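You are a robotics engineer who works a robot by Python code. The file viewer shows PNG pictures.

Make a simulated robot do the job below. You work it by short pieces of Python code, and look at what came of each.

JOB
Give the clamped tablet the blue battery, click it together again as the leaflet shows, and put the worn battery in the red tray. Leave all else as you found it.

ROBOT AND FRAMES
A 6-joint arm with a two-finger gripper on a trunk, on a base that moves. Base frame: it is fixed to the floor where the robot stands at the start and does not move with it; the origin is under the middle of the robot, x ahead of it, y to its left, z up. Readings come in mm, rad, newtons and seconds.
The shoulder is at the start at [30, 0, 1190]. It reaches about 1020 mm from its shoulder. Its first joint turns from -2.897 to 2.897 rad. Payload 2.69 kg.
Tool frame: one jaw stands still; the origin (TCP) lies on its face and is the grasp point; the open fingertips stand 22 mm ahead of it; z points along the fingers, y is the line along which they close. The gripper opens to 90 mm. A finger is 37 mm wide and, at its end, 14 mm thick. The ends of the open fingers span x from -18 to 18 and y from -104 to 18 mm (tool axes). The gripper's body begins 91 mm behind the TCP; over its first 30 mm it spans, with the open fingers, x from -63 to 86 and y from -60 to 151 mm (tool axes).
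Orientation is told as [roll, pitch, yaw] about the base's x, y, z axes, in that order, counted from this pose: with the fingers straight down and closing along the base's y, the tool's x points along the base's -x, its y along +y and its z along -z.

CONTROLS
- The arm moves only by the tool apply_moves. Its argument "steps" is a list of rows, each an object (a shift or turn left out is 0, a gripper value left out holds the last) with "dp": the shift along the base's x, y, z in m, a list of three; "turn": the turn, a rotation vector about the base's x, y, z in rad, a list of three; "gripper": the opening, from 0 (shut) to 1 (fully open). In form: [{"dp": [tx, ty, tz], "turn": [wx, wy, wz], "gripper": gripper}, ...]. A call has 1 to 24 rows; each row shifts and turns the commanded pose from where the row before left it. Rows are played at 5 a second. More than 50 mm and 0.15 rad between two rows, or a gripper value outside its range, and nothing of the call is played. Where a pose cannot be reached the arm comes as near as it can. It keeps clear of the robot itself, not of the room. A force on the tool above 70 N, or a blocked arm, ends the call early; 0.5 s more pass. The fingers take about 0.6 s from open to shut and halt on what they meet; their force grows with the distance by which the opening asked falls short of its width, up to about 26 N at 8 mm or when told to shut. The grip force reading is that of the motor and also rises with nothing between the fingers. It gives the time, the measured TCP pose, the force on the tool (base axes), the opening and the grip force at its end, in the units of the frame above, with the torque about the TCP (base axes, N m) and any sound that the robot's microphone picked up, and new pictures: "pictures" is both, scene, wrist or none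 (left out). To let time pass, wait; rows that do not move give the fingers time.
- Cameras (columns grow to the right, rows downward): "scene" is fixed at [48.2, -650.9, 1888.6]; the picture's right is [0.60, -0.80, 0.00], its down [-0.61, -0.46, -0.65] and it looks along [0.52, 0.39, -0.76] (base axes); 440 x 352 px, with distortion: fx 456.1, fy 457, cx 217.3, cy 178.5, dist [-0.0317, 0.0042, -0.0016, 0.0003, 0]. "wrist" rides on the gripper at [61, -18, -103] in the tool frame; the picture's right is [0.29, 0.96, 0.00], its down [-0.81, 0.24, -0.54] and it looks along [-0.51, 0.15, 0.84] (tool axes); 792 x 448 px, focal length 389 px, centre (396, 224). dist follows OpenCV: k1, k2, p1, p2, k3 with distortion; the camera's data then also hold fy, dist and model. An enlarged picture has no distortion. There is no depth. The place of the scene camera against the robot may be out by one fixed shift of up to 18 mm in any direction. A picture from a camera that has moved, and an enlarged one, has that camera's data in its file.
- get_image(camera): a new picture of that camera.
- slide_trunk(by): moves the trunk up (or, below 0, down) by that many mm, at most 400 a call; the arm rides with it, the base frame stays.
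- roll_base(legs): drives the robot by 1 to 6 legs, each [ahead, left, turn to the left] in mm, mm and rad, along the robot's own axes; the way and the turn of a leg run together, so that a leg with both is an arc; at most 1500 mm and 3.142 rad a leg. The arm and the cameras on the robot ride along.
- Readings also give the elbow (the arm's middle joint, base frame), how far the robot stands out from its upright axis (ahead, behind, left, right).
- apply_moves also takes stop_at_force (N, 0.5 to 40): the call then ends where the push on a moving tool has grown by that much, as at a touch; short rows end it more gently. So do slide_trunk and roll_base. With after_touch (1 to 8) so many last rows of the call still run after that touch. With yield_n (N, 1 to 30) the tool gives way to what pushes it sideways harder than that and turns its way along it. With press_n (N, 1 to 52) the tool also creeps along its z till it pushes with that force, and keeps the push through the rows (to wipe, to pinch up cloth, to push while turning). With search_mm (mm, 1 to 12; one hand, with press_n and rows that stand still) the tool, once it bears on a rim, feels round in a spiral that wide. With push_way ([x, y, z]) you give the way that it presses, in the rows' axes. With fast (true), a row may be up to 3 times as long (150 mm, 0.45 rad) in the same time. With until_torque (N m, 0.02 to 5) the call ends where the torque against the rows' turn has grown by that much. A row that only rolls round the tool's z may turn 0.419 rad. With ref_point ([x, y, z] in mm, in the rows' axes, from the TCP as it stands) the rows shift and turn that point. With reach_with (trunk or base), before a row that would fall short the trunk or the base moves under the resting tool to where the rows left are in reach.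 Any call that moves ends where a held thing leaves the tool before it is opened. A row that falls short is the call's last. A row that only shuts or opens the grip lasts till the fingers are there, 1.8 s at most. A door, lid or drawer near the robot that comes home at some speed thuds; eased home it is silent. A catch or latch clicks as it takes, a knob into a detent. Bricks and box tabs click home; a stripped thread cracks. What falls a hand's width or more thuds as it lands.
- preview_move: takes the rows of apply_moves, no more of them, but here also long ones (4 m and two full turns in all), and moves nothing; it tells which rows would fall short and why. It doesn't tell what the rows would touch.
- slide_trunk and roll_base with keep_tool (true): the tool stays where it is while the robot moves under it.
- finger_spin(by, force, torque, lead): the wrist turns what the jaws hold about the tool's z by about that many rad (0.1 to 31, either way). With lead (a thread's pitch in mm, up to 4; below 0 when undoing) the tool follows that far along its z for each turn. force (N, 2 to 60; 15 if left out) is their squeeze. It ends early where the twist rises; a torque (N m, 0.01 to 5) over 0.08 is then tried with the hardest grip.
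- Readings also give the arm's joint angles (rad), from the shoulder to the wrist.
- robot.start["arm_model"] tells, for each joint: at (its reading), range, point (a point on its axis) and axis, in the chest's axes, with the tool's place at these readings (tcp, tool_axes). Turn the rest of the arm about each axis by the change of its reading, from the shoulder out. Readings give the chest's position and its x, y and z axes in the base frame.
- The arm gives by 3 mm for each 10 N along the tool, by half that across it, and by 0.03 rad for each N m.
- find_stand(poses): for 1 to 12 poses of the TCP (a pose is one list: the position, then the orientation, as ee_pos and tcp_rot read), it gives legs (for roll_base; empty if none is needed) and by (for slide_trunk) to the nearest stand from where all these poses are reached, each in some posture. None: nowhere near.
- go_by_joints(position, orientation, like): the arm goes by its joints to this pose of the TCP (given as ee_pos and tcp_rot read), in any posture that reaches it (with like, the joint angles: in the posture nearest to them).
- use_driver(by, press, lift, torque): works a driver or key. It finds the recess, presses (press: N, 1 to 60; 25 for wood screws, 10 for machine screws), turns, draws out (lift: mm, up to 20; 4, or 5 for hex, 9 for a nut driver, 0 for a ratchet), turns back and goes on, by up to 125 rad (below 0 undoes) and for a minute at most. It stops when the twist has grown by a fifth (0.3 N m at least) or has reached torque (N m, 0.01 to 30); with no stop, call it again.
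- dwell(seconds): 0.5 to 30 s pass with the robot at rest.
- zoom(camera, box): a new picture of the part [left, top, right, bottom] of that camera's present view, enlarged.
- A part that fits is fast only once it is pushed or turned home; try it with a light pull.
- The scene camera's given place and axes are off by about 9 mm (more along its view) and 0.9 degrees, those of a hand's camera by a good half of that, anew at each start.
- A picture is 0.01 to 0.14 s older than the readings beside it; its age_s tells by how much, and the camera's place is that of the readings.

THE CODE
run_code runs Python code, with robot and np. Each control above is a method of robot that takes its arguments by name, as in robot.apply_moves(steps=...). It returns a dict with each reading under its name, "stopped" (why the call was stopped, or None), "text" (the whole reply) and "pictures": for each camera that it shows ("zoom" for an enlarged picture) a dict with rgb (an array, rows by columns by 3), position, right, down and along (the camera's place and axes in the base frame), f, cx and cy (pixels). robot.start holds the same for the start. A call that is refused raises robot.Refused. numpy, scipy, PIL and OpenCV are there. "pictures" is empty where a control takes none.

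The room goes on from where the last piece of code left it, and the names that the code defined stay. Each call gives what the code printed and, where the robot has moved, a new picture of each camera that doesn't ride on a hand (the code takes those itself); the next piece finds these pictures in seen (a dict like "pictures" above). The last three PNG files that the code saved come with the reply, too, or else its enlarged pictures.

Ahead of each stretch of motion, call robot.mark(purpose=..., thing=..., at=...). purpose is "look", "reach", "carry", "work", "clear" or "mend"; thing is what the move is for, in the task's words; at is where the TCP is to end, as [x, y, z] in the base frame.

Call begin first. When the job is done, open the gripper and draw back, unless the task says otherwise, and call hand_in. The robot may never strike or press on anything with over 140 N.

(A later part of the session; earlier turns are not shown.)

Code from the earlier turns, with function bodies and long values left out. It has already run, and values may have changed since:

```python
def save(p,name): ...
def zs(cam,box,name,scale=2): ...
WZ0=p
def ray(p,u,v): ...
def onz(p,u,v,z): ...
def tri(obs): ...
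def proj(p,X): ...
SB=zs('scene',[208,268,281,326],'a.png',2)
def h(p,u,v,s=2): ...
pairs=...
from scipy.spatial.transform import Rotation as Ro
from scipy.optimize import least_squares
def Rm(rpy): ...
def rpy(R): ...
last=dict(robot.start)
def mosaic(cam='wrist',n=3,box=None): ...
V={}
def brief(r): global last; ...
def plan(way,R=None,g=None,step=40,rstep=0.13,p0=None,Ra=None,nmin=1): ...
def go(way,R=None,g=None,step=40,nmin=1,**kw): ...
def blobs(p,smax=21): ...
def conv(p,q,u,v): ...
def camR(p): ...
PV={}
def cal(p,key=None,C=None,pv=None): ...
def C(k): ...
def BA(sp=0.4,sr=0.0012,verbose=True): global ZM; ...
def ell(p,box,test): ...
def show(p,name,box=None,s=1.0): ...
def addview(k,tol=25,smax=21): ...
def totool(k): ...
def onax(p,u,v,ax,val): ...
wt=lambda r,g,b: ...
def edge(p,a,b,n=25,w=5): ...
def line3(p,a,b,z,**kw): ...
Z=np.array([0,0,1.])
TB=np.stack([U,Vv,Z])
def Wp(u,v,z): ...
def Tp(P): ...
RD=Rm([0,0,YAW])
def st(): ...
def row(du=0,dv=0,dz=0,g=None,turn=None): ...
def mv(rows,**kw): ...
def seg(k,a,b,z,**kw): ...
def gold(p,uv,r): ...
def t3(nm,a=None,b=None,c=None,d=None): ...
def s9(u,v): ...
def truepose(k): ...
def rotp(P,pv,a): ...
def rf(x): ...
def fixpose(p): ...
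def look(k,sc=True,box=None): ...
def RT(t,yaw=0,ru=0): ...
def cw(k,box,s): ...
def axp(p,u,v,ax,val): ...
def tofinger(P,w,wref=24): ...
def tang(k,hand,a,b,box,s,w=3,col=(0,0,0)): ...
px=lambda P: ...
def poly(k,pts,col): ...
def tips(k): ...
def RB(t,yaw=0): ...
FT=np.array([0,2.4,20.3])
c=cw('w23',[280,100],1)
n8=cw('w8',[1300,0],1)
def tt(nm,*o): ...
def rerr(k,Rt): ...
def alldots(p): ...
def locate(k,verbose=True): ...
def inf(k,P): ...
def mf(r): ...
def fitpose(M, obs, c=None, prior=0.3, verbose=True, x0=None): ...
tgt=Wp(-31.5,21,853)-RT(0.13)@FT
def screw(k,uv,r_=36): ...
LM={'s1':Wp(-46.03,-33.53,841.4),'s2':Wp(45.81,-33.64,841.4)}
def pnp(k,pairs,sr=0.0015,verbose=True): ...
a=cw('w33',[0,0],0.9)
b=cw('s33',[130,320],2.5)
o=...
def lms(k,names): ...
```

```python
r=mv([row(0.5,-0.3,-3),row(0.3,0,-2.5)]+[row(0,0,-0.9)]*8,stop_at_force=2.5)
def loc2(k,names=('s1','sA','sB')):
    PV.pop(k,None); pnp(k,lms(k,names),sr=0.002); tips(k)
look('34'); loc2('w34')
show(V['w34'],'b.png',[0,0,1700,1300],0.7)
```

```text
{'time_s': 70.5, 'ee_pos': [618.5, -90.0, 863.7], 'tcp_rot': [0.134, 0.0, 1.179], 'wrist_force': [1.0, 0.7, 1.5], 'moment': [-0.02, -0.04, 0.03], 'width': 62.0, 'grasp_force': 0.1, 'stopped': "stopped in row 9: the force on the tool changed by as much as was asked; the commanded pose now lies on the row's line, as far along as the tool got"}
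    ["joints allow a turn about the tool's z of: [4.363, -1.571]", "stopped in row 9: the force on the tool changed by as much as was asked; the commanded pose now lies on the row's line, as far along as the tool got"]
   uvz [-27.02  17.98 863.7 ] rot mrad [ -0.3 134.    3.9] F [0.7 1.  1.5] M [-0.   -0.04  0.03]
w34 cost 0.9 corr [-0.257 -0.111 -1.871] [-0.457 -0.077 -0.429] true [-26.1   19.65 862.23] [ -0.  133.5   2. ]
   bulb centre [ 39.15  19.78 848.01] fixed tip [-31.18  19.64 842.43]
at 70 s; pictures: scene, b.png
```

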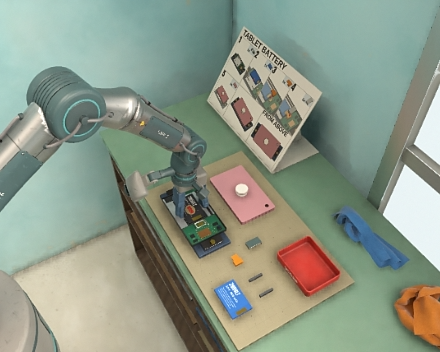

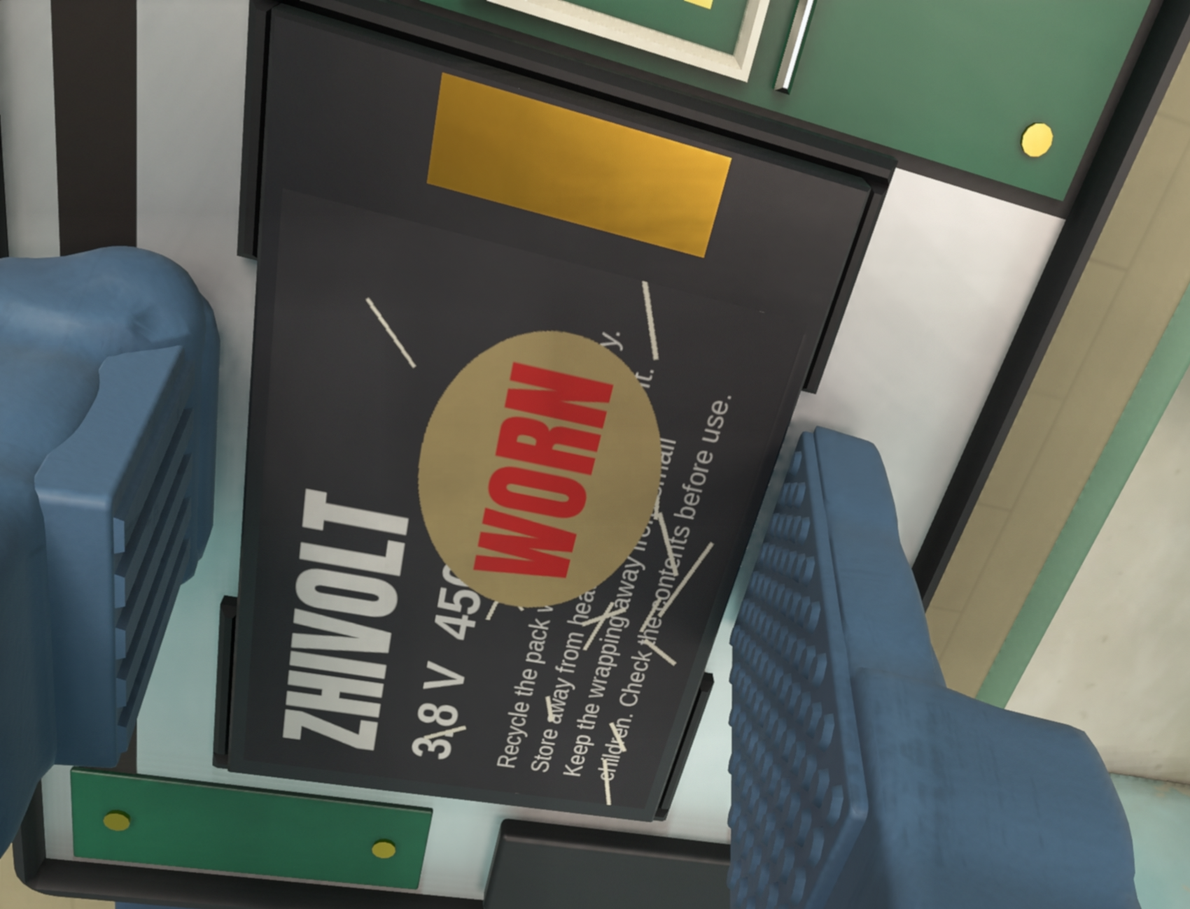

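```python
r=mv([row(1.2,0.4,0),row(1.1,0.4,0),row(),row(g=0.6),row(),row(),row()]); mf(r)
look('35'); loc2('w35')
show(V['w35'],'b.png',[0,0,1700,1300],0.7)
```

```text
{'time_s': 72.3, 'ee_pos': [622.7, -88.0, 862.3], 'tcp_rot': [0.134, 0.0, 1.177], 'wrist_force': [-1.2, -0.6, -0.1], 'moment': [-0.04, -0.09, -0.01], 'width': 56.8, 'grasp_force': 7.5, 'stopped': None}
    ['mean force: [-0.26, 0.14, 0.74]', "joints allow a turn about the tool's z of: [4.363, -1.571]"]
   uvz [-23.91  21.44 862.3 ] rot mrad [ -0.1 134.    1.9] F [-0.9 -1.  -0.1] M [-0.   -0.1  -0.01]
   mean uvz [-0.294  0.029  0.74 ]
w35 cost 0.9 corr [-0.556  0.373 -0.066] [-0.879  0.246 -2.126] true [-24.08  20.89 862.53] [  0.  133.2  -0.5]
   bulb centre [ 36.08  20.86 847.93] fixed tip [-29.16  20.9  842.73]
at 72 s; pictures: scene, b.png
```

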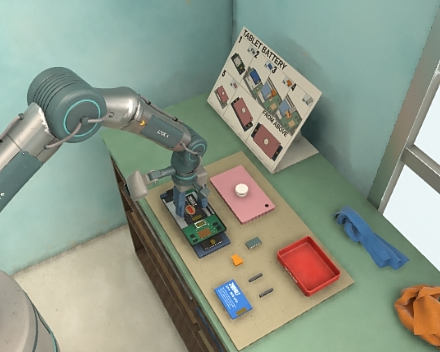

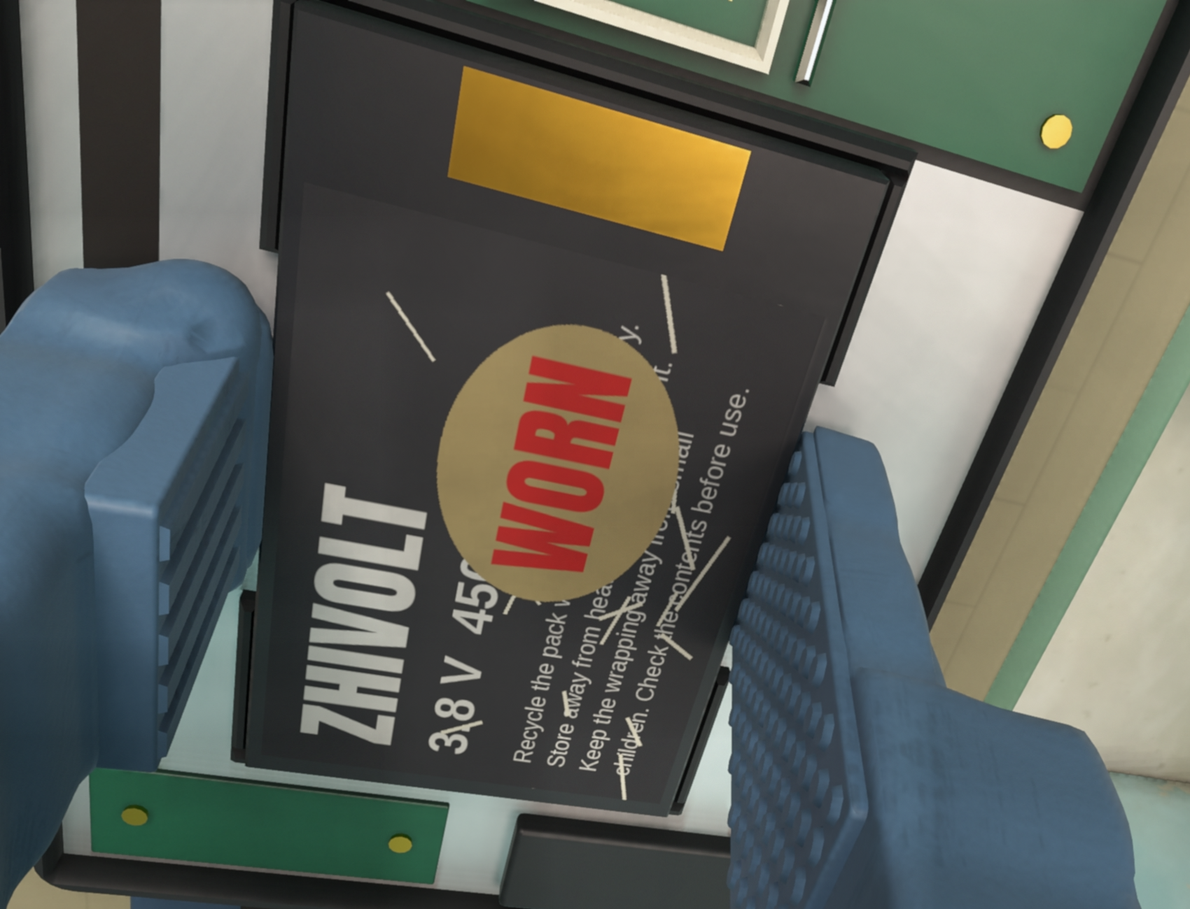

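```python
robot.mark(purpose='work',thing="worn battery",at=Wp(-24,21,880).tolist())
r=mv([row(g=0.555),row(),row(0,0,1.5),row(0,0,1.5),row(0,0,2),row(0,0,3),row(0,0,4),row(0,0,5)],stop_at_force=15)
look('36'); loc2('w36')
show(V['w36'],'b.png',[0,0,1700,1300],0.7); show(V['s36'],'c.png',[130,320,530,660],2)
```

```text
{'time_s': 74.5, 'ee_pos': [622.2, -88.1, 880.4], 'tcp_rot': [0.134, 0.0, 1.177], 'wrist_force': [1.2, -0.4, -0.9], 'moment': [0.02, 0.02, -0.01], 'width': 56.2, 'grasp_force': 20.0, 'stopped': None}
    ["joints allow a turn about the tool's z of: [4.363, -1.571]"]
   uvz [-24.33  21.16 880.4 ] rot mrad [ -0.1 134.    1.9] F [ 1.3  0.1 -0.9] M [ 0.01  0.03 -0.01]
Traceback (most recent call last):
  File "code55", line 4, in loc2
    PV.pop(k,None); pnp(k,lms(k,names),sr=0.002); tips(k)
                          ~~~^^^^^^^^^
  File "code54", line 6, in lms
    def lms(k,names): return [(LM[n],screw(k,proj(C(k),LM[n]),48)) for n in names]
                                     ~~~~~^^^^^^^^^^^^^^^^^^^^^^^
  File "code53", line 3, in screw
    x,y=int(uv[0]),int(uv[1]); return ell(V[k],[max(0,x-r_),max(0,y-r_),x+r_,y+r_],lambda r,g,b:(r>0.8*g)&(b<0.68*r)&(r>50))[0]
                                      ~~~^^^^^^^^^^^^^^^^^^^^^^^^^^^^^^^^^^^^^^^^^^^^^^^^^^^^^^^^^^^^^^^^^^^^^^^^^^^^^^^^^^^
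  File "code10", line 40, in ell
    c=max(cv2.findContours(m,cv2.RETR_EXTERNAL,cv2.CHAIN_APPROX_NONE)[0],key=cv2.contourArea); e=cv2.fitEllipse(c)
ValueError: max() iterable argument is empty
at 75 s; pictures: scene, 974_zoom.png, 975_zoom.png, 976_zoom.png
```

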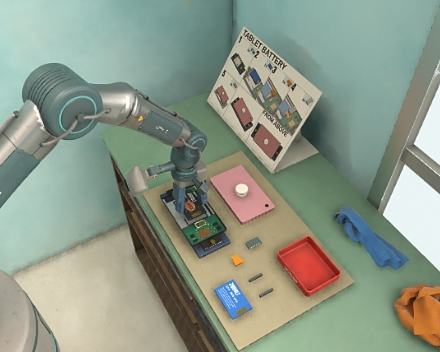

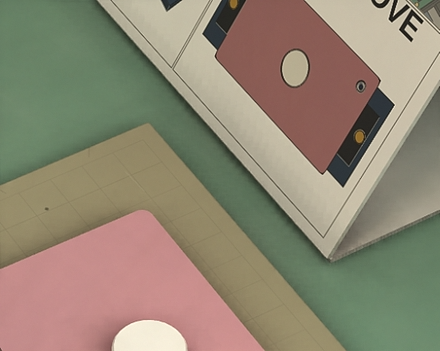

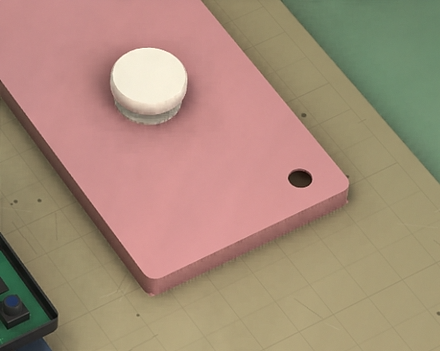

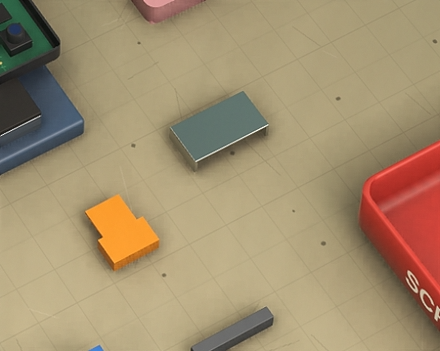

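```python
show(V['w36'],'a.png',[0,0,1700,1300],0.6); show(V['s36'],'b.png',[130,320,530,660],2)
show(V['w0'],'c.png',[380,880,900,1260],2)
for z in(840,845): print([Tp(onz(C('s0'),*c_,z)) for c_ in[(733,1160),(893,1075),(1060,1272),(890,1365)]])
```

```text
[array([ 132.68, -222.35,  840.  ]), array([ 239.94, -221.84,  840.  ]), array([ 239.4 , -362.19,  840.  ]), array([ 131.85, -359.94,  840.  ])]
[array([ 130.48, -224.68,  845.  ]), array([ 237.23, -224.18,  845.  ]), array([ 236.69, -363.86,  845.  ]), array([ 129.65, -361.62,  845.  ])]
at 75 s; pictures: a.png, b.png, c.png
```

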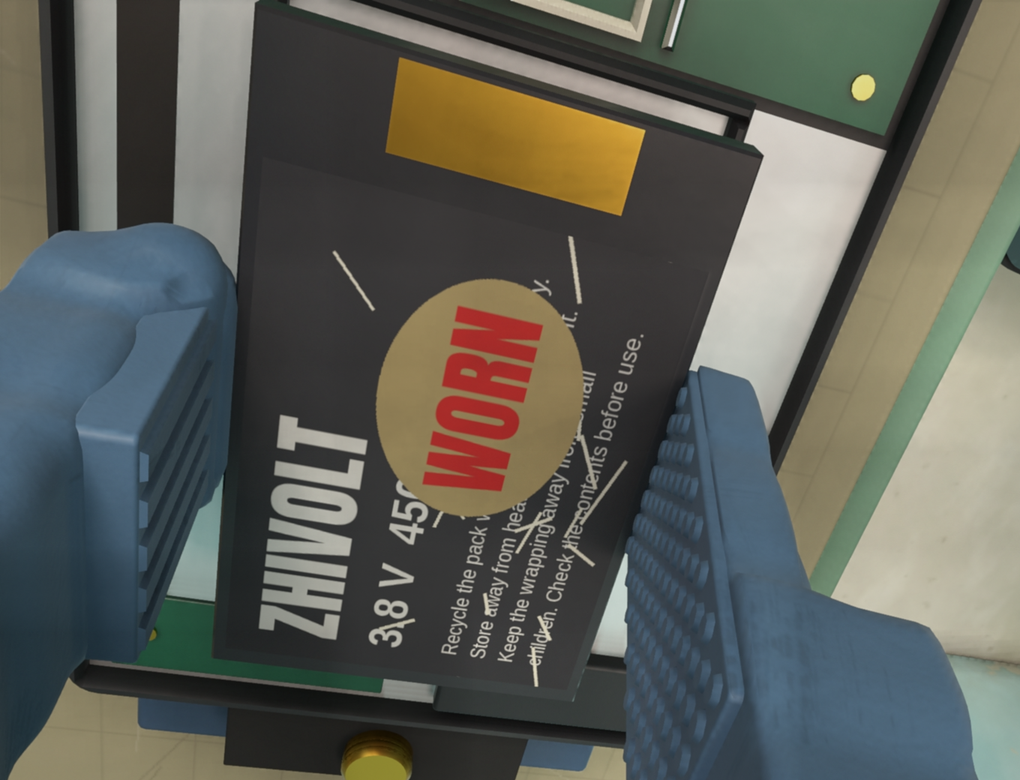

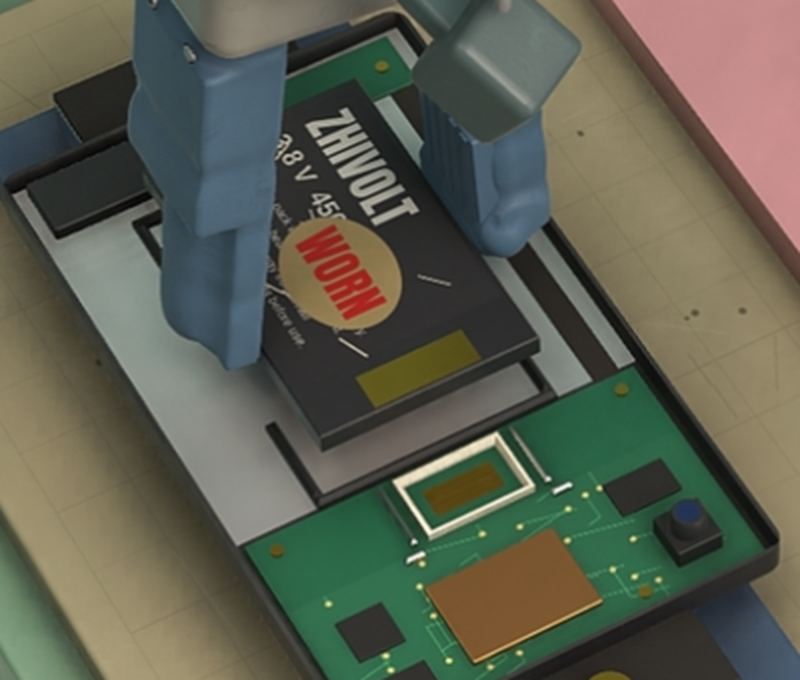

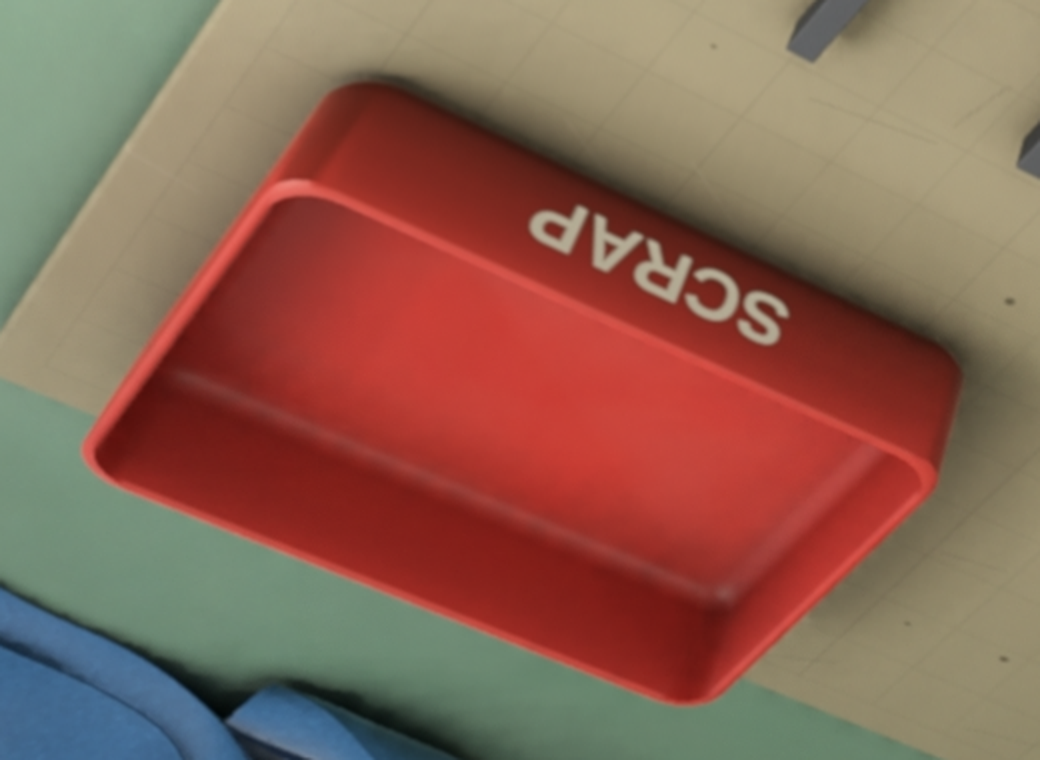

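```python
a=cw('w0',[380,880],2)
for z in(842,844,846):
    print(z,'near',Tp(onz(*a(600,300),z)),Tp(onz(C('s0'),812,1265,z)),'far',Tp(onz(*a(400,602),z)),Tp(onz(C('s0'),980,1178,z)),'+v',Tp(onz(*a(830,598),z)),Tp(onz(C('s0'),815,1115,z)),'-v',Tp(onz(*a(175,313),z)),Tp(onz(C('s0'),975,1320,z)))
show(V['s0'],'a.png',[710,1060,1080,1400],2.5)
```

```text
842 near [ 129.18 -301.86  842.  ] [ 130.73 -295.55  842.  ] far [ 243.36 -291.95  842.  ] [ 238.42 -298.25  842.  ] +v [ 185.07 -221.64  842.  ] [ 186.45 -222.28  842.  ] -v [ 183.41 -363.23  842.  ] [ 183.33 -362.38  842.  ]
844 near [ 126.55 -302.37  844.  ] [ 129.85 -296.35  844.  ] far [ 239.98 -292.52  844.  ] [ 237.34 -299.04  844.  ] +v [ 182.07 -222.68  844.  ] [ 185.46 -223.22  844.  ] -v [ 180.42 -363.33  844.  ] [ 182.35 -363.05  844.  ]
846 near [ 123.92 -302.88  846.  ] [ 128.97 -297.14  846.  ] far [ 236.59 -293.1   846.  ] [ 236.26 -299.83  846.  ] +v [ 179.07 -223.72  846.  ] [ 184.48 -224.15  846.  ] -v [ 177.43 -363.43  846.  ] [ 181.37 -363.72  846.  ]
at 75 s; pictures: a.png
```

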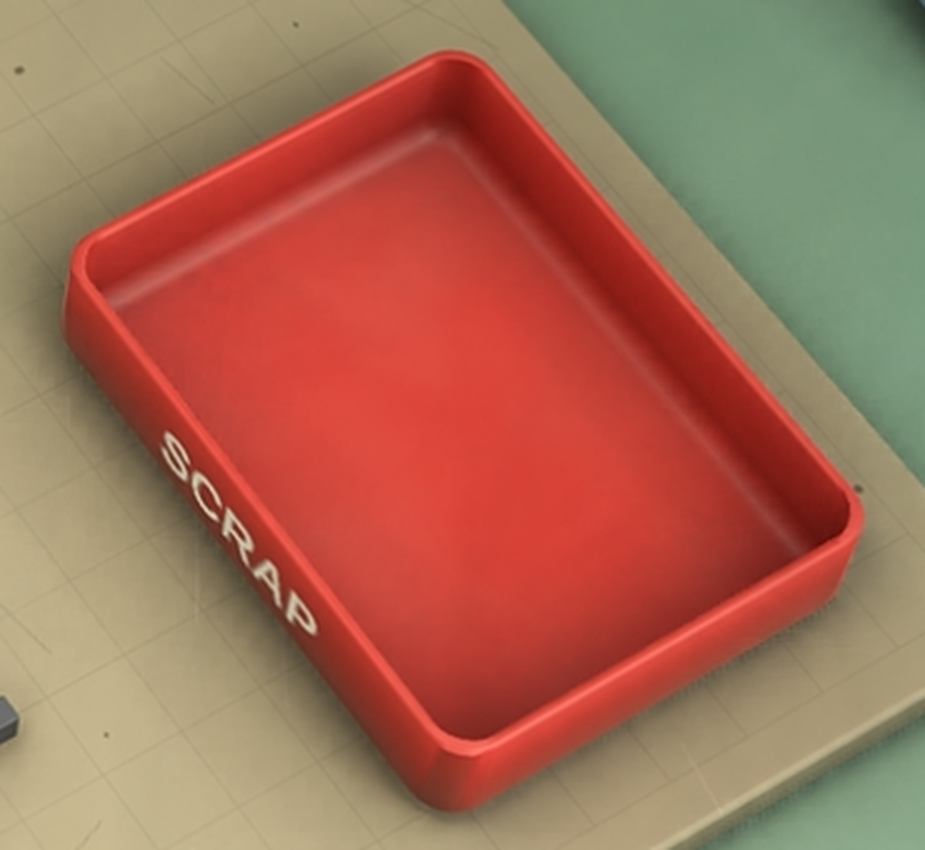

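```python
robot.mark(purpose='carry',thing="worn battery",at=Wp(157.3,-292.6,839).tolist())
r=go([Wp(-5,-12,892),Wp(140,-263,890),Wp(157.3,-292.6,872)],RT(0.134),step=33); st()
look('37',[230,200,360,320],[60,0,600,380]); tips('w37')
print(seg('w37',(129,-325),(129,-312),842.5,w=25),seg('w37',(240,-335),(240,-318),842.5,w=25))
show(V['w37'],'a.png',None,0.55); show(V['s37'],'b.png',[150,100,750,640],1.6)
```

```text
{'time_s': 77.5, 'ee_pos': [664.3, -408.5, 887.4], 'tcp_rot': [0.136, 0.0, 1.177], 'wrist_force': [-0.1, 0.0, -1.7], 'moment': [0.02, 0.0, 0.01], 'width': 56.2, 'grasp_force': 19.5, 'stopped': None}
    ['out of reach, approached as far as the arm can: row 11 (row 11: the arm is stretched; short by 16.0 mm and 0.0 rad)', "joints allow a turn about the tool's z of: [4.712, -1.222]"]
   uvz [ 138.   -258.26  887.4 ] rot mrad [ -0.1 136.    1.9] F [-0.1 -0.  -1.7] M [0.02 0.01 0.01]
   bulb centre [ 197.59 -258.52  872.62] fixed tip [ 132.93 -258.59  867.62]
('u', 128.5, 'at', -318.5, 'yaw mrad', -235.6, 'mad', 0.67) ('u', 238.64, 'at', -326.5, 'yaw mrad', 7.2, 'mad', 0.0)
at 78 s; pictures: scene, a.png, b.png
```

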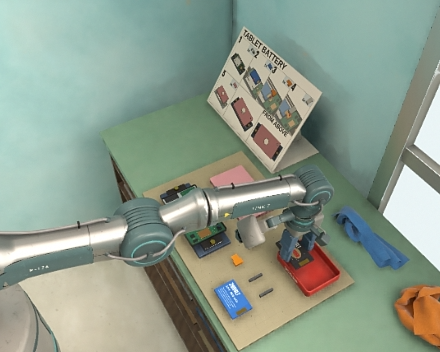

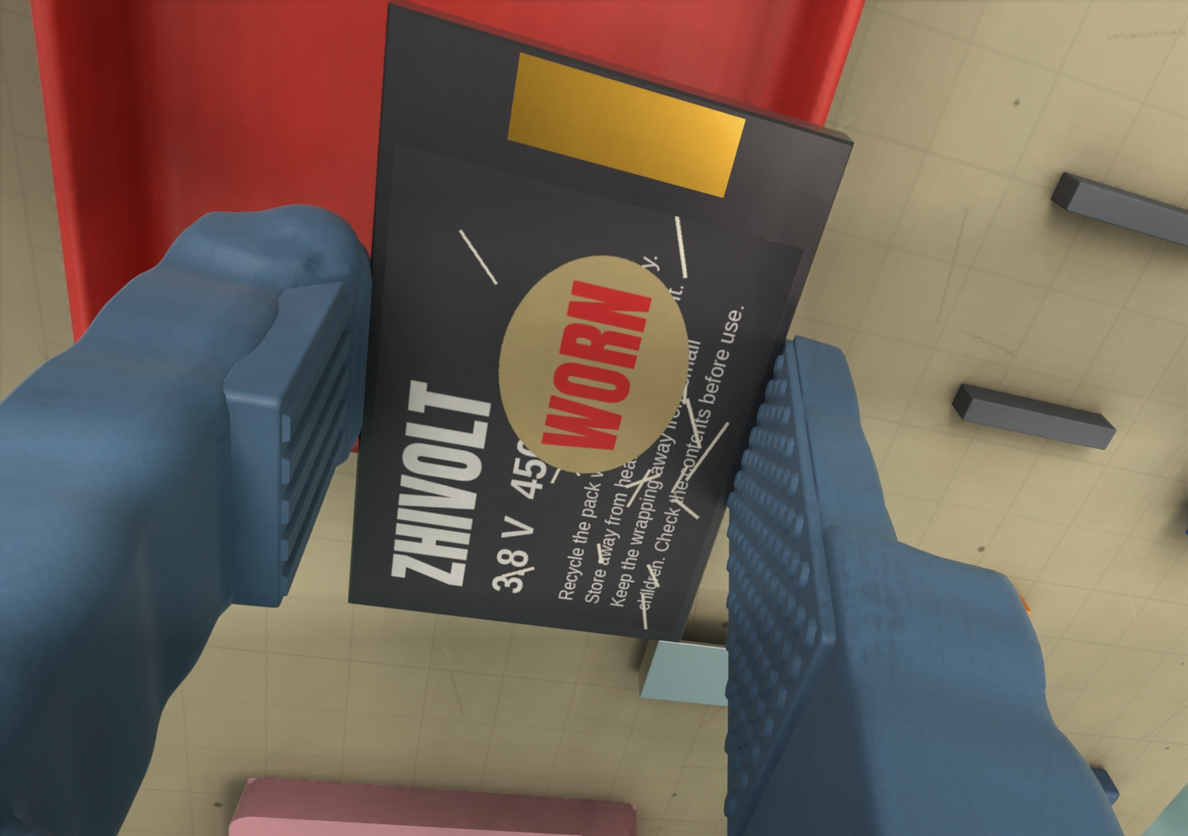

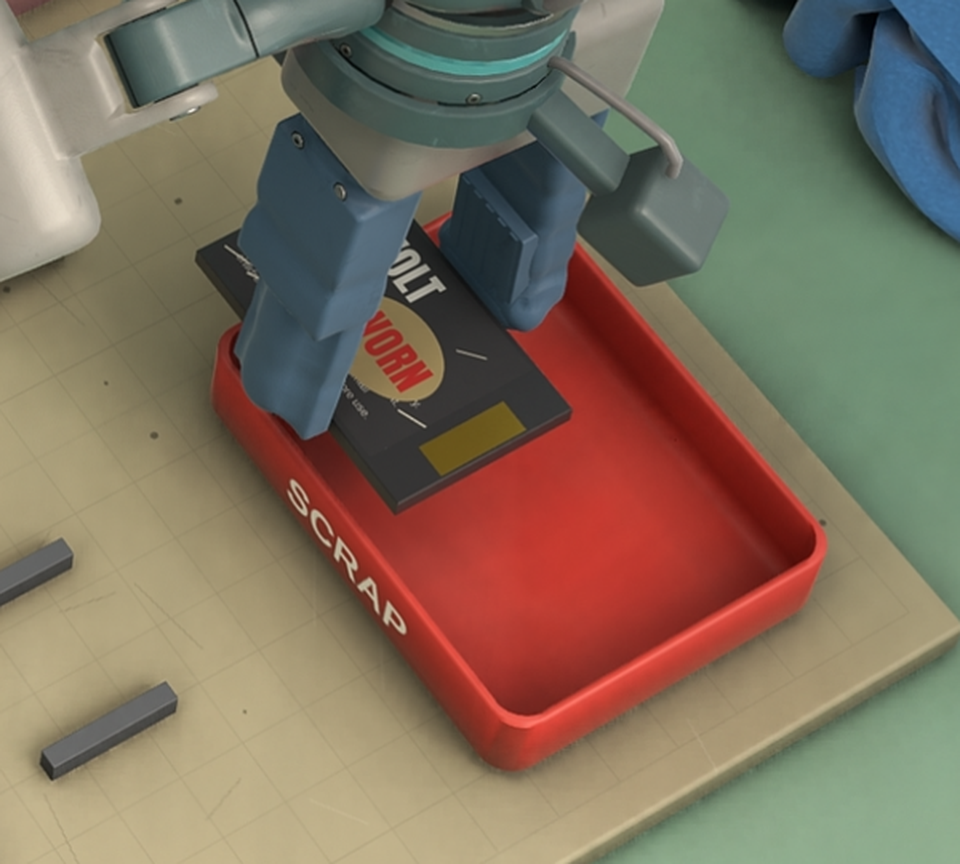

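```python
print(last['stands out'],last['robot x, y, heading'],robot.find_stand(poses=[list(Wp(157.3,-292.6,839))+list(rpy(RT(0.134)))])['text'])
print('base front',onz(C('w1'),1620,190,60).round(0),onz(C('w1'),1530,40,60).round(0))
r=brief(robot.roll_base(legs=[[55,-30,0]],keep_tool=True)); st(); print(r['robot x, y, heading'])
rows=plan([Wp(154,-286,880),Wp(157.3,-292.6,871)],RT(0.134),step=16); pv_=robot.preview_move(steps=rows+[row(0,0,-35)])['text']; print(pv_)
if 'every row' in pv_ and not r['stopped']:
    r=mv(rows)
    look('38',[230,200,360,320],[60,0,600,380]); tips('w38')
    show(V['w38'],'a.png',None,0.55); show(V['s38'],'b.png',[150,100,750,640],1.6)
```

```text
[752.0, 270.0, 270.0, 502.0] [-1.2, 1.5, -0.0] legs: [[150.0, -150.0, 0.0]]
by: 0.0
base front [254.  86.  60.] [259. -60.  60.]
{'time_s': 78.7, 'ee_pos': [662.7, -408.1, 885.0], 'tcp_rot': [0.142, -0.002, 1.175], 'wrist_force': [0.1, -0.1, -1.5], 'moment': [0.03, 0.03, 0.01], 'width': 56.2, 'grasp_force': 19.3, 'stopped': None}
    ['cut short: leg 1']
   uvz [ 136.37 -258.51  885.  ] rot mrad [  2. 142.   0.] F [ 0.1 -0.1 -1.5] M [0.02 0.04 0.01]
[1.4, -7.5, 0.007]
would fall short: row 1, 2, 3, 4 (row 1: the arm is stretched; short by 9.0 mm and 0.0 rad; no clear posture reaches the last pose from here; it does with the base 71.0 mm ahead and -71.0 to the left; it does with the tool turned by [-0.209, -0.489, 0.0] rad about the base axes; with reach_with the robot looks for a place from which the rows are in reach)
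at 79 s; pictures: scene
```

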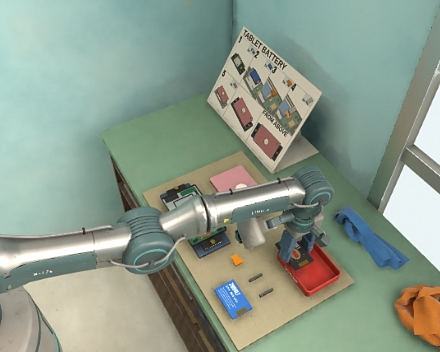

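```python
r=brief(robot.roll_base(legs=[[32,-48,0]])); st(); print(r['robot x, y, heading'])
rows=plan([Wp(157.3,-292.6,871)],RT(0.134),step=16); pv_=robot.preview_move(steps=rows+[row(0,0,-35)])['text']; print(pv_)
if 'every row' in pv_ and not r['stopped']:
    r=mv(rows)
    look('38',[230,200,360,320],[60,0,600,380]); tips('w38')
    show(V['w38'],'a.png',None,0.55); show(V['s38'],'b.png',[150,100,750,640],1.6)
```

```text
{'time_s': 80.3, 'ee_pos': [695.4, -455.4, 886.0], 'tcp_rot': [0.142, -0.002, 1.175], 'wrist_force': [-0.2, -0.1, -0.7], 'moment': [0.02, 0.05, -0.01], 'width': 56.2, 'grasp_force': 19.2, 'stopped': None}
   uvz [ 184.78 -289.55  886.  ] rot mrad [  2. 142.   0.] F [-0.1 -0.2 -0.7] M [-0.    0.05 -0.01]
[36.5, -49.4, 0.001]
would fall short: row 1, 2 (row 1: joint 3 at its end (1 is at the shoulder); short by 15.0 mm and 0.0 rad; another posture of the arm reaches the last pose; with reach_with the robot looks for a place from which the rows are in reach)
at 80 s; pictures: scene
```

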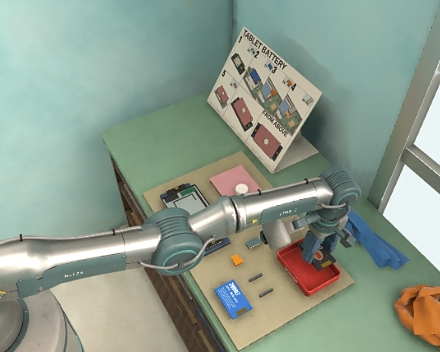

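```python
print(last['text'])
AM=robot.start['arm_model']
def fk(q):
    T=np.eye(4)
    for i in range(7):
        ax=np.array(AM['axis'][i]); 
        if np.linalg.norm(ax)<.5: continue
        R=Ro.from_rotvec(ax/np.linalg.norm(ax)*(q[i]-AM['at'][i])).as_matrix(); p=np.array(AM['point'][i]); M=np.eye(4); M[:3,:3]=R; M[:3,3]=p-R@p; T=T@M
    Cx=np.array(last['chest axes']).T
    return np.array(last['chest position'])+Cx@(T[:3,:3]@np.array(AM['tcp'])+T[:3,3]), Cx@T[:3,:3]@np.array(AM['tool_axes']).T
q=np.array(last['joint angles']); p,R=fk(q); print(p,rpy(R)); off=np.array(last['ee_pos'])-p
def ik(P,Rt,q0):
    s=least_squares(lambda q:np.r_[fk(q)[0]+off-P,300*Ro.from_matrix(fk(q)[1]@Rt.T).as_rotvec(),q[2]],q0); return s.x,s.cost
for e in(0.1,0.5,0.9):
    q0=q.copy(); q0[1]-=(e-q[3])/2; q0[5]-=(e-q[3])/2; q0[3]=e
    print(ik(Wp(157.3,-292.6,873),RT(0.134),q0),ik(np.array(last['ee_pos']),Rm(last['tcp_rot']),q0)[0][3],ik(Wp(157.3,-292.6,838),RT(0.134),q0)[0][3])
```

```text
time_s: 80.3
ee_pos: [695.4, -455.4, 886.0]
tcp_rot: [0.142, -0.002, 1.175]
wrist_force: [-0.2, -0.1, -0.7]
moment: [0.02, 0.05, -0.01]
width: 56.2
grasp_force: 19.2
joint angles: [0.565, 1.648, 0.0, 0.01, -0.023, 1.621, -1.742]
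elbow: [405.0, -266.3, 1117.8]
trunk travel left (down, up): [-257.0, 283.0]
robot x, y, heading: [36.5, -49.4, 0.001]
stands out: [749.0, 270.0, 270.0, 500.0]
chest position: [40.2, -52.6, 1187.4]
chest axes: [[1.0, 0.0, -0.004], [0.0, 1.0, 0.0023], [0.004, -0.0023, 1.0]]
[ 693.779 -454.088  886.76 ] [ 0.142 -0.     1.177]
(array([ 0.576,  1.845,  0.   , -0.359, -0.024,  1.785, -1.754]), np.float64(1.3667367943156107e-26)) 0.014829830915116386 -0.3159461541734665
(array([ 0.576,  1.307, -0.   ,  0.763, -0.025,  1.201, -1.74 ]), np.float64(4.2510026164450916e-26)) 0.3900649577304671 0.720841356100731
(array([ 0.576,  1.307, -0.   ,  0.763, -0.025,  1.201, -1.74 ]), np.float64(3.768528803094158e-25)) 0.3900649577304706 0.7208413561007301
at 80 s; pictures: none, as the robot has not moved
```

```python
P=Wp(157.3,-292.6,875); q1,_=ik(P,RT(0.134),np.array([0.576,1.307,0,0.763,-0.025,1.201,-1.74]))
path=np.array([Tp(fk(q+(q1-q)*t)[0]+off) for t in np.linspace(0,1,7)]); print(path)
if path[:,2].min()>872:
    r=brief(robot.go_by_joints(position=P.tolist(),orientation=rpy(RT(0.134)).tolist(),like=q1.tolist())); st(); print(r['joint angles'])
    look('38',[230,200,360,320],[60,0,600,380]); tips('w38')
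    show(V['w38'],'a.png',None,0.55); show(V['s38'],'b.png',[150,100,750,640],1.6)
```

```text
[[ 184.78 -289.55  886.  ]
 [ 187.77 -291.48  883.4 ]
 [ 187.71 -292.86  881.05]
 [ 184.6  -293.67  878.99]
 [ 178.48 -293.91  877.27]
 [ 169.36 -293.55  875.93]
 [ 157.3  -292.6   875.  ]]
{'time_s': 81.9, 'ee_pos': [668.8, -449.3, 874.2], 'tcp_rot': [0.139, 0.003, 1.172], 'wrist_force': [-1.4, -0.6, -1.0], 'moment': [0.01, 0.03, 0.0], 'width': 56.2, 'grasp_force': 19.9, 'stopped': None}
   uvz [ 157.88 -294.18  874.2 ] rot mrad [ -2.8 139.   -3.3] F [-1.1 -1.1 -1. ] M [-0.    0.03  0.  ]
[0.574, 1.309, 0.0, 0.75, -0.028, 1.213, -1.738]
   bulb centre [ 217.44 -292.33  860.31] fixed tip [ 152.78 -292.33  855.38]
at 82 s; pictures: scene, a.png, b.png
```

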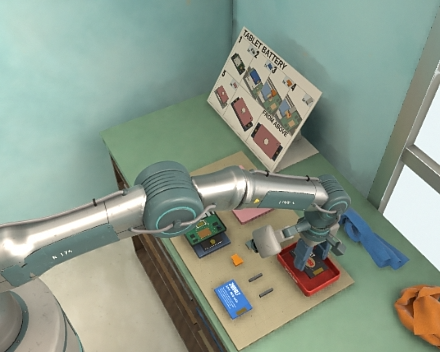

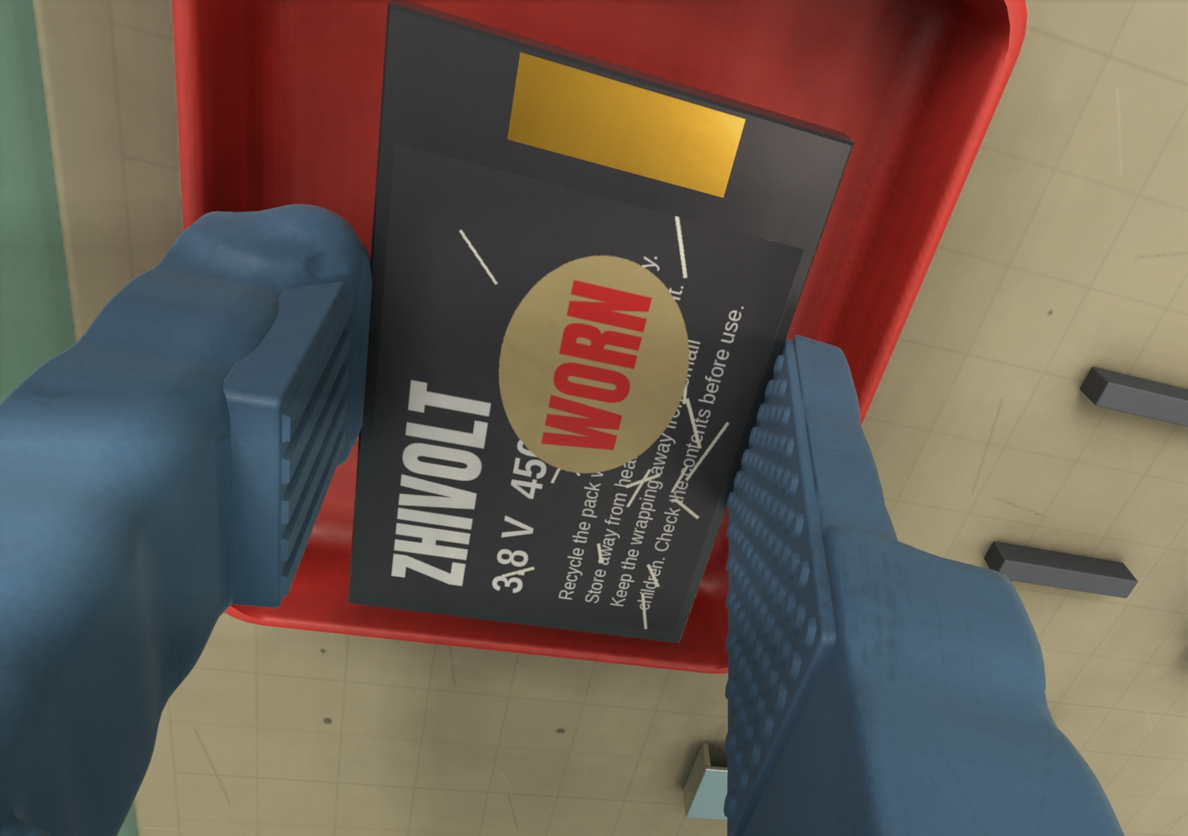

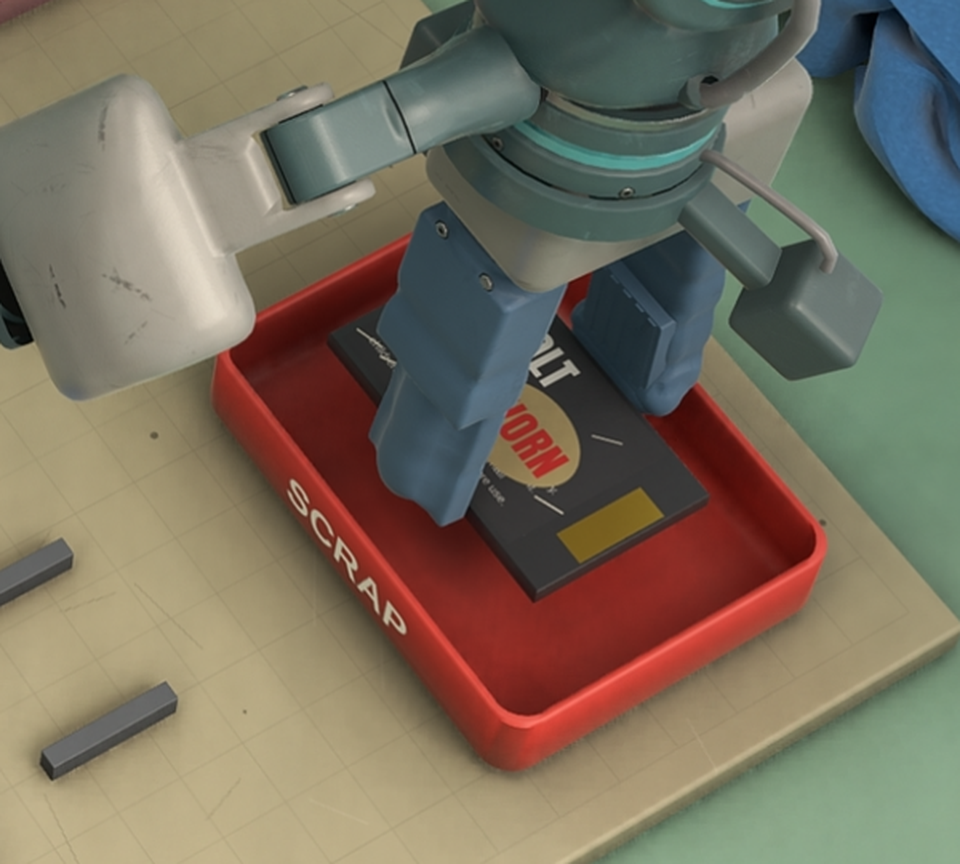

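```python
a=cw('w38',[0,0],0.55); e1=Tp(onz(*a(935,240),842.5)); e2=Tp(onz(*a(179,150),842.5)); print(e1,e2)
du=float(np.clip((e1[0]+e2[0])/2-27.2-Tp(truepose('w38')[0])[0],-3,3)); print(du)
r=mv([row(du,0,-7,turn=[0,-0.004,0])]+[row(0,0,-5)]*4+[row(0,0,-2)]*7,stop_at_force=3)
look('39',[230,200,360,320],[60,0,600,380]); tips('w39')
show(V['w39'],'a.png',None,0.45); show(V['s39'],'b.png',[150,100,750,640],1.3)
```

```text
[ 129.24 -325.1   842.5 ] [ 238.62 -310.36  842.5 ]
-1.1899999999999693
{'time_s': 84.7, 'ee_pos': [667.9, -447.9, 841.6], 'tcp_rot': [0.132, 0.0, 1.176], 'wrist_force': [0.6, 0.5, -1.4], 'moment': [-0.01, 0.03, -0.02], 'width': 56.2, 'grasp_force': 19.5, 'stopped': "stopped in row 11: the force on the tool changed by as much as was asked; the commanded pose now lies on the row's line, as far along as the tool got"}
    ["joints allow a turn about the tool's z of: [4.712, -1.222]", "stopped in row 11: the force on the tool changed by as much as was asked; the commanded pose now lies on the row's line, as far along as the tool got"]
   uvz [ 156.51 -293.23  841.6 ] rot mrad [ -0.1 132.    0.9] F [ 0.4  0.7 -1.4] M [-0.02  0.02 -0.02]
   bulb centre [ 215.28 -293.19  826.87] fixed tip [ 150.66 -293.16  821.47]
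at 85 s; pictures: scene, a.png, b.png
```

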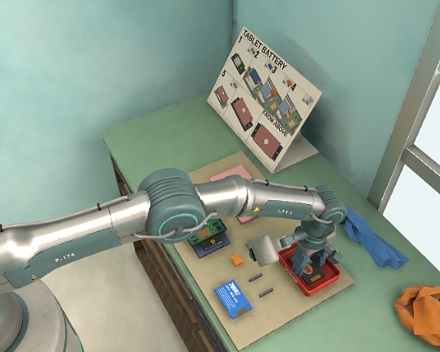

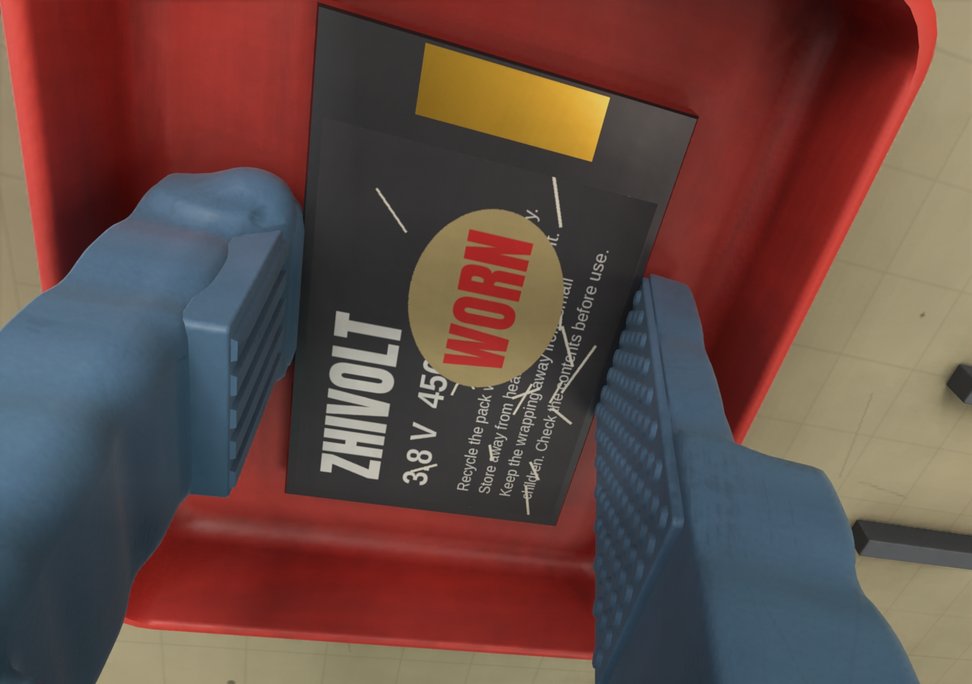

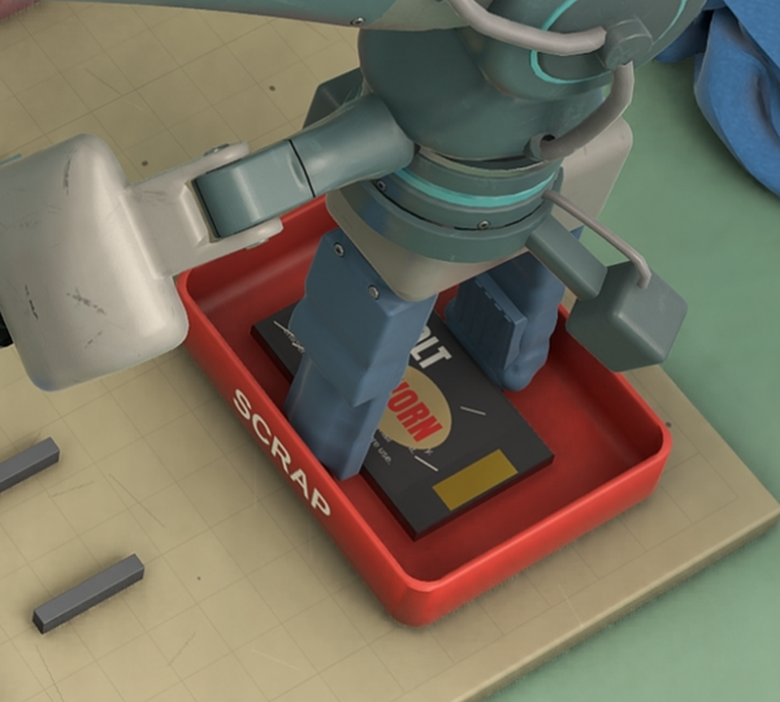

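```python
a=cw('w0',[0,0],1)
print([Tp(tri([(C('s0'),*conv(SB,V['s0'],*h(SB,*p_)[1:])),(C('w0'),*conv(WZ0,V['w0'],*q_))])[0]) for k,(p_,q_) in pairs.items() if k.startswith('bat')], Tp(tri([(C('s0'),516,1297),(C('w1'),693,171)])[0]))
BC=np.array([Tp(onz(C('s0'),*conv(SB,V['s0'],*h(SB,*p_)[1:]),826.5)) for k,(p_,q_) in pairs.items() if k.startswith('bat')]); print(BC,BC.mean(0))
d=(BC[1]+BC[2]-BC[0]-BC[3]); byaw=np.arctan2(-d[0],d[1]); print(byaw); bc=BC.mean(0)
robot.mark(purpose='clear',thing="worn battery",at=Wp(156,-293,878).tolist())
r=mv([row(g=0.66),row(-0.7,0,2),row(0,0,12),row(0,0,22)])
tgt=Wp(bc[0]-26.7,bc[1],852)
robot.mark(purpose='reach',thing="blue battery",at=(tgt-10*Z).tolist())
r=go([Wp(120,-290,884),Wp(bc[0]-10,bc[1],876),tgt+10*Z,tgt],RT(0.133,byaw),g=0.695,step=34); st()
look('40',[190,230,350,350]); tips('w40')
show(V['w40'],'a.png',[0,0,1700,1300],0.8); show(V['s40'],'b.png')
```

```text
[array([  -5.47, -318.74,  825.9 ]), array([  -5.73, -227.05,  827.  ]), array([ -64.2 , -227.96,  828.8 ]), array([ -63.49, -318.91,  827.8 ])] [  -5.8  -227.41  826.4 ]
[[  -5.63 -318.88  826.5 ]
 [  -5.59 -226.8   826.5 ]
 [ -63.6  -226.76  826.5 ]
 [ -63.14 -318.45  826.5 ]] [ -34.49  -272.723  826.5  ]
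0.002285461548309907
{'time_s': 86.0, 'ee_pos': [668.3, -447.3, 876.8], 'tcp_rot': [0.132, -0.001, 1.176], 'wrist_force': [0.2, -0.3, -0.3], 'moment': [0.03, 0.04, 0.02], 'width': 59.3, 'grasp_force': 0.0, 'stopped': None}
    ["joints allow a turn about the tool's z of: [4.712, -1.222]"]
   uvz [ 156.65 -292.52  876.8 ] rot mrad [  0.9 132.    0.9] F [ 0.3 -0.2 -0.3] M [0.01 0.05 0.02]
{'time_s': 87.8, 'ee_pos': [473.2, -345.6, 851.6], 'tcp_rot': [0.132, -0.001, 1.176], 'wrist_force': [-0.2, 0.1, 0.6], 'moment': [-0.02, 0.0, -0.01], 'width': 62.4, 'grasp_force': 0.0, 'stopped': None}
    ["joints allow a turn about the tool's z of: [4.712, -1.222]"]
   uvz [ -62.58 -273.88  851.6 ] rot mrad [  0.9 132.    0.9] F [-0.2  0.   0.6] M [-0.02 -0.01 -0.01]
   bulb centre [   2.16 -272.29  837.68] fixed tip [ -68.54 -272.37  831.82]
at 88 s; pictures: scene, a.png, b.png
```

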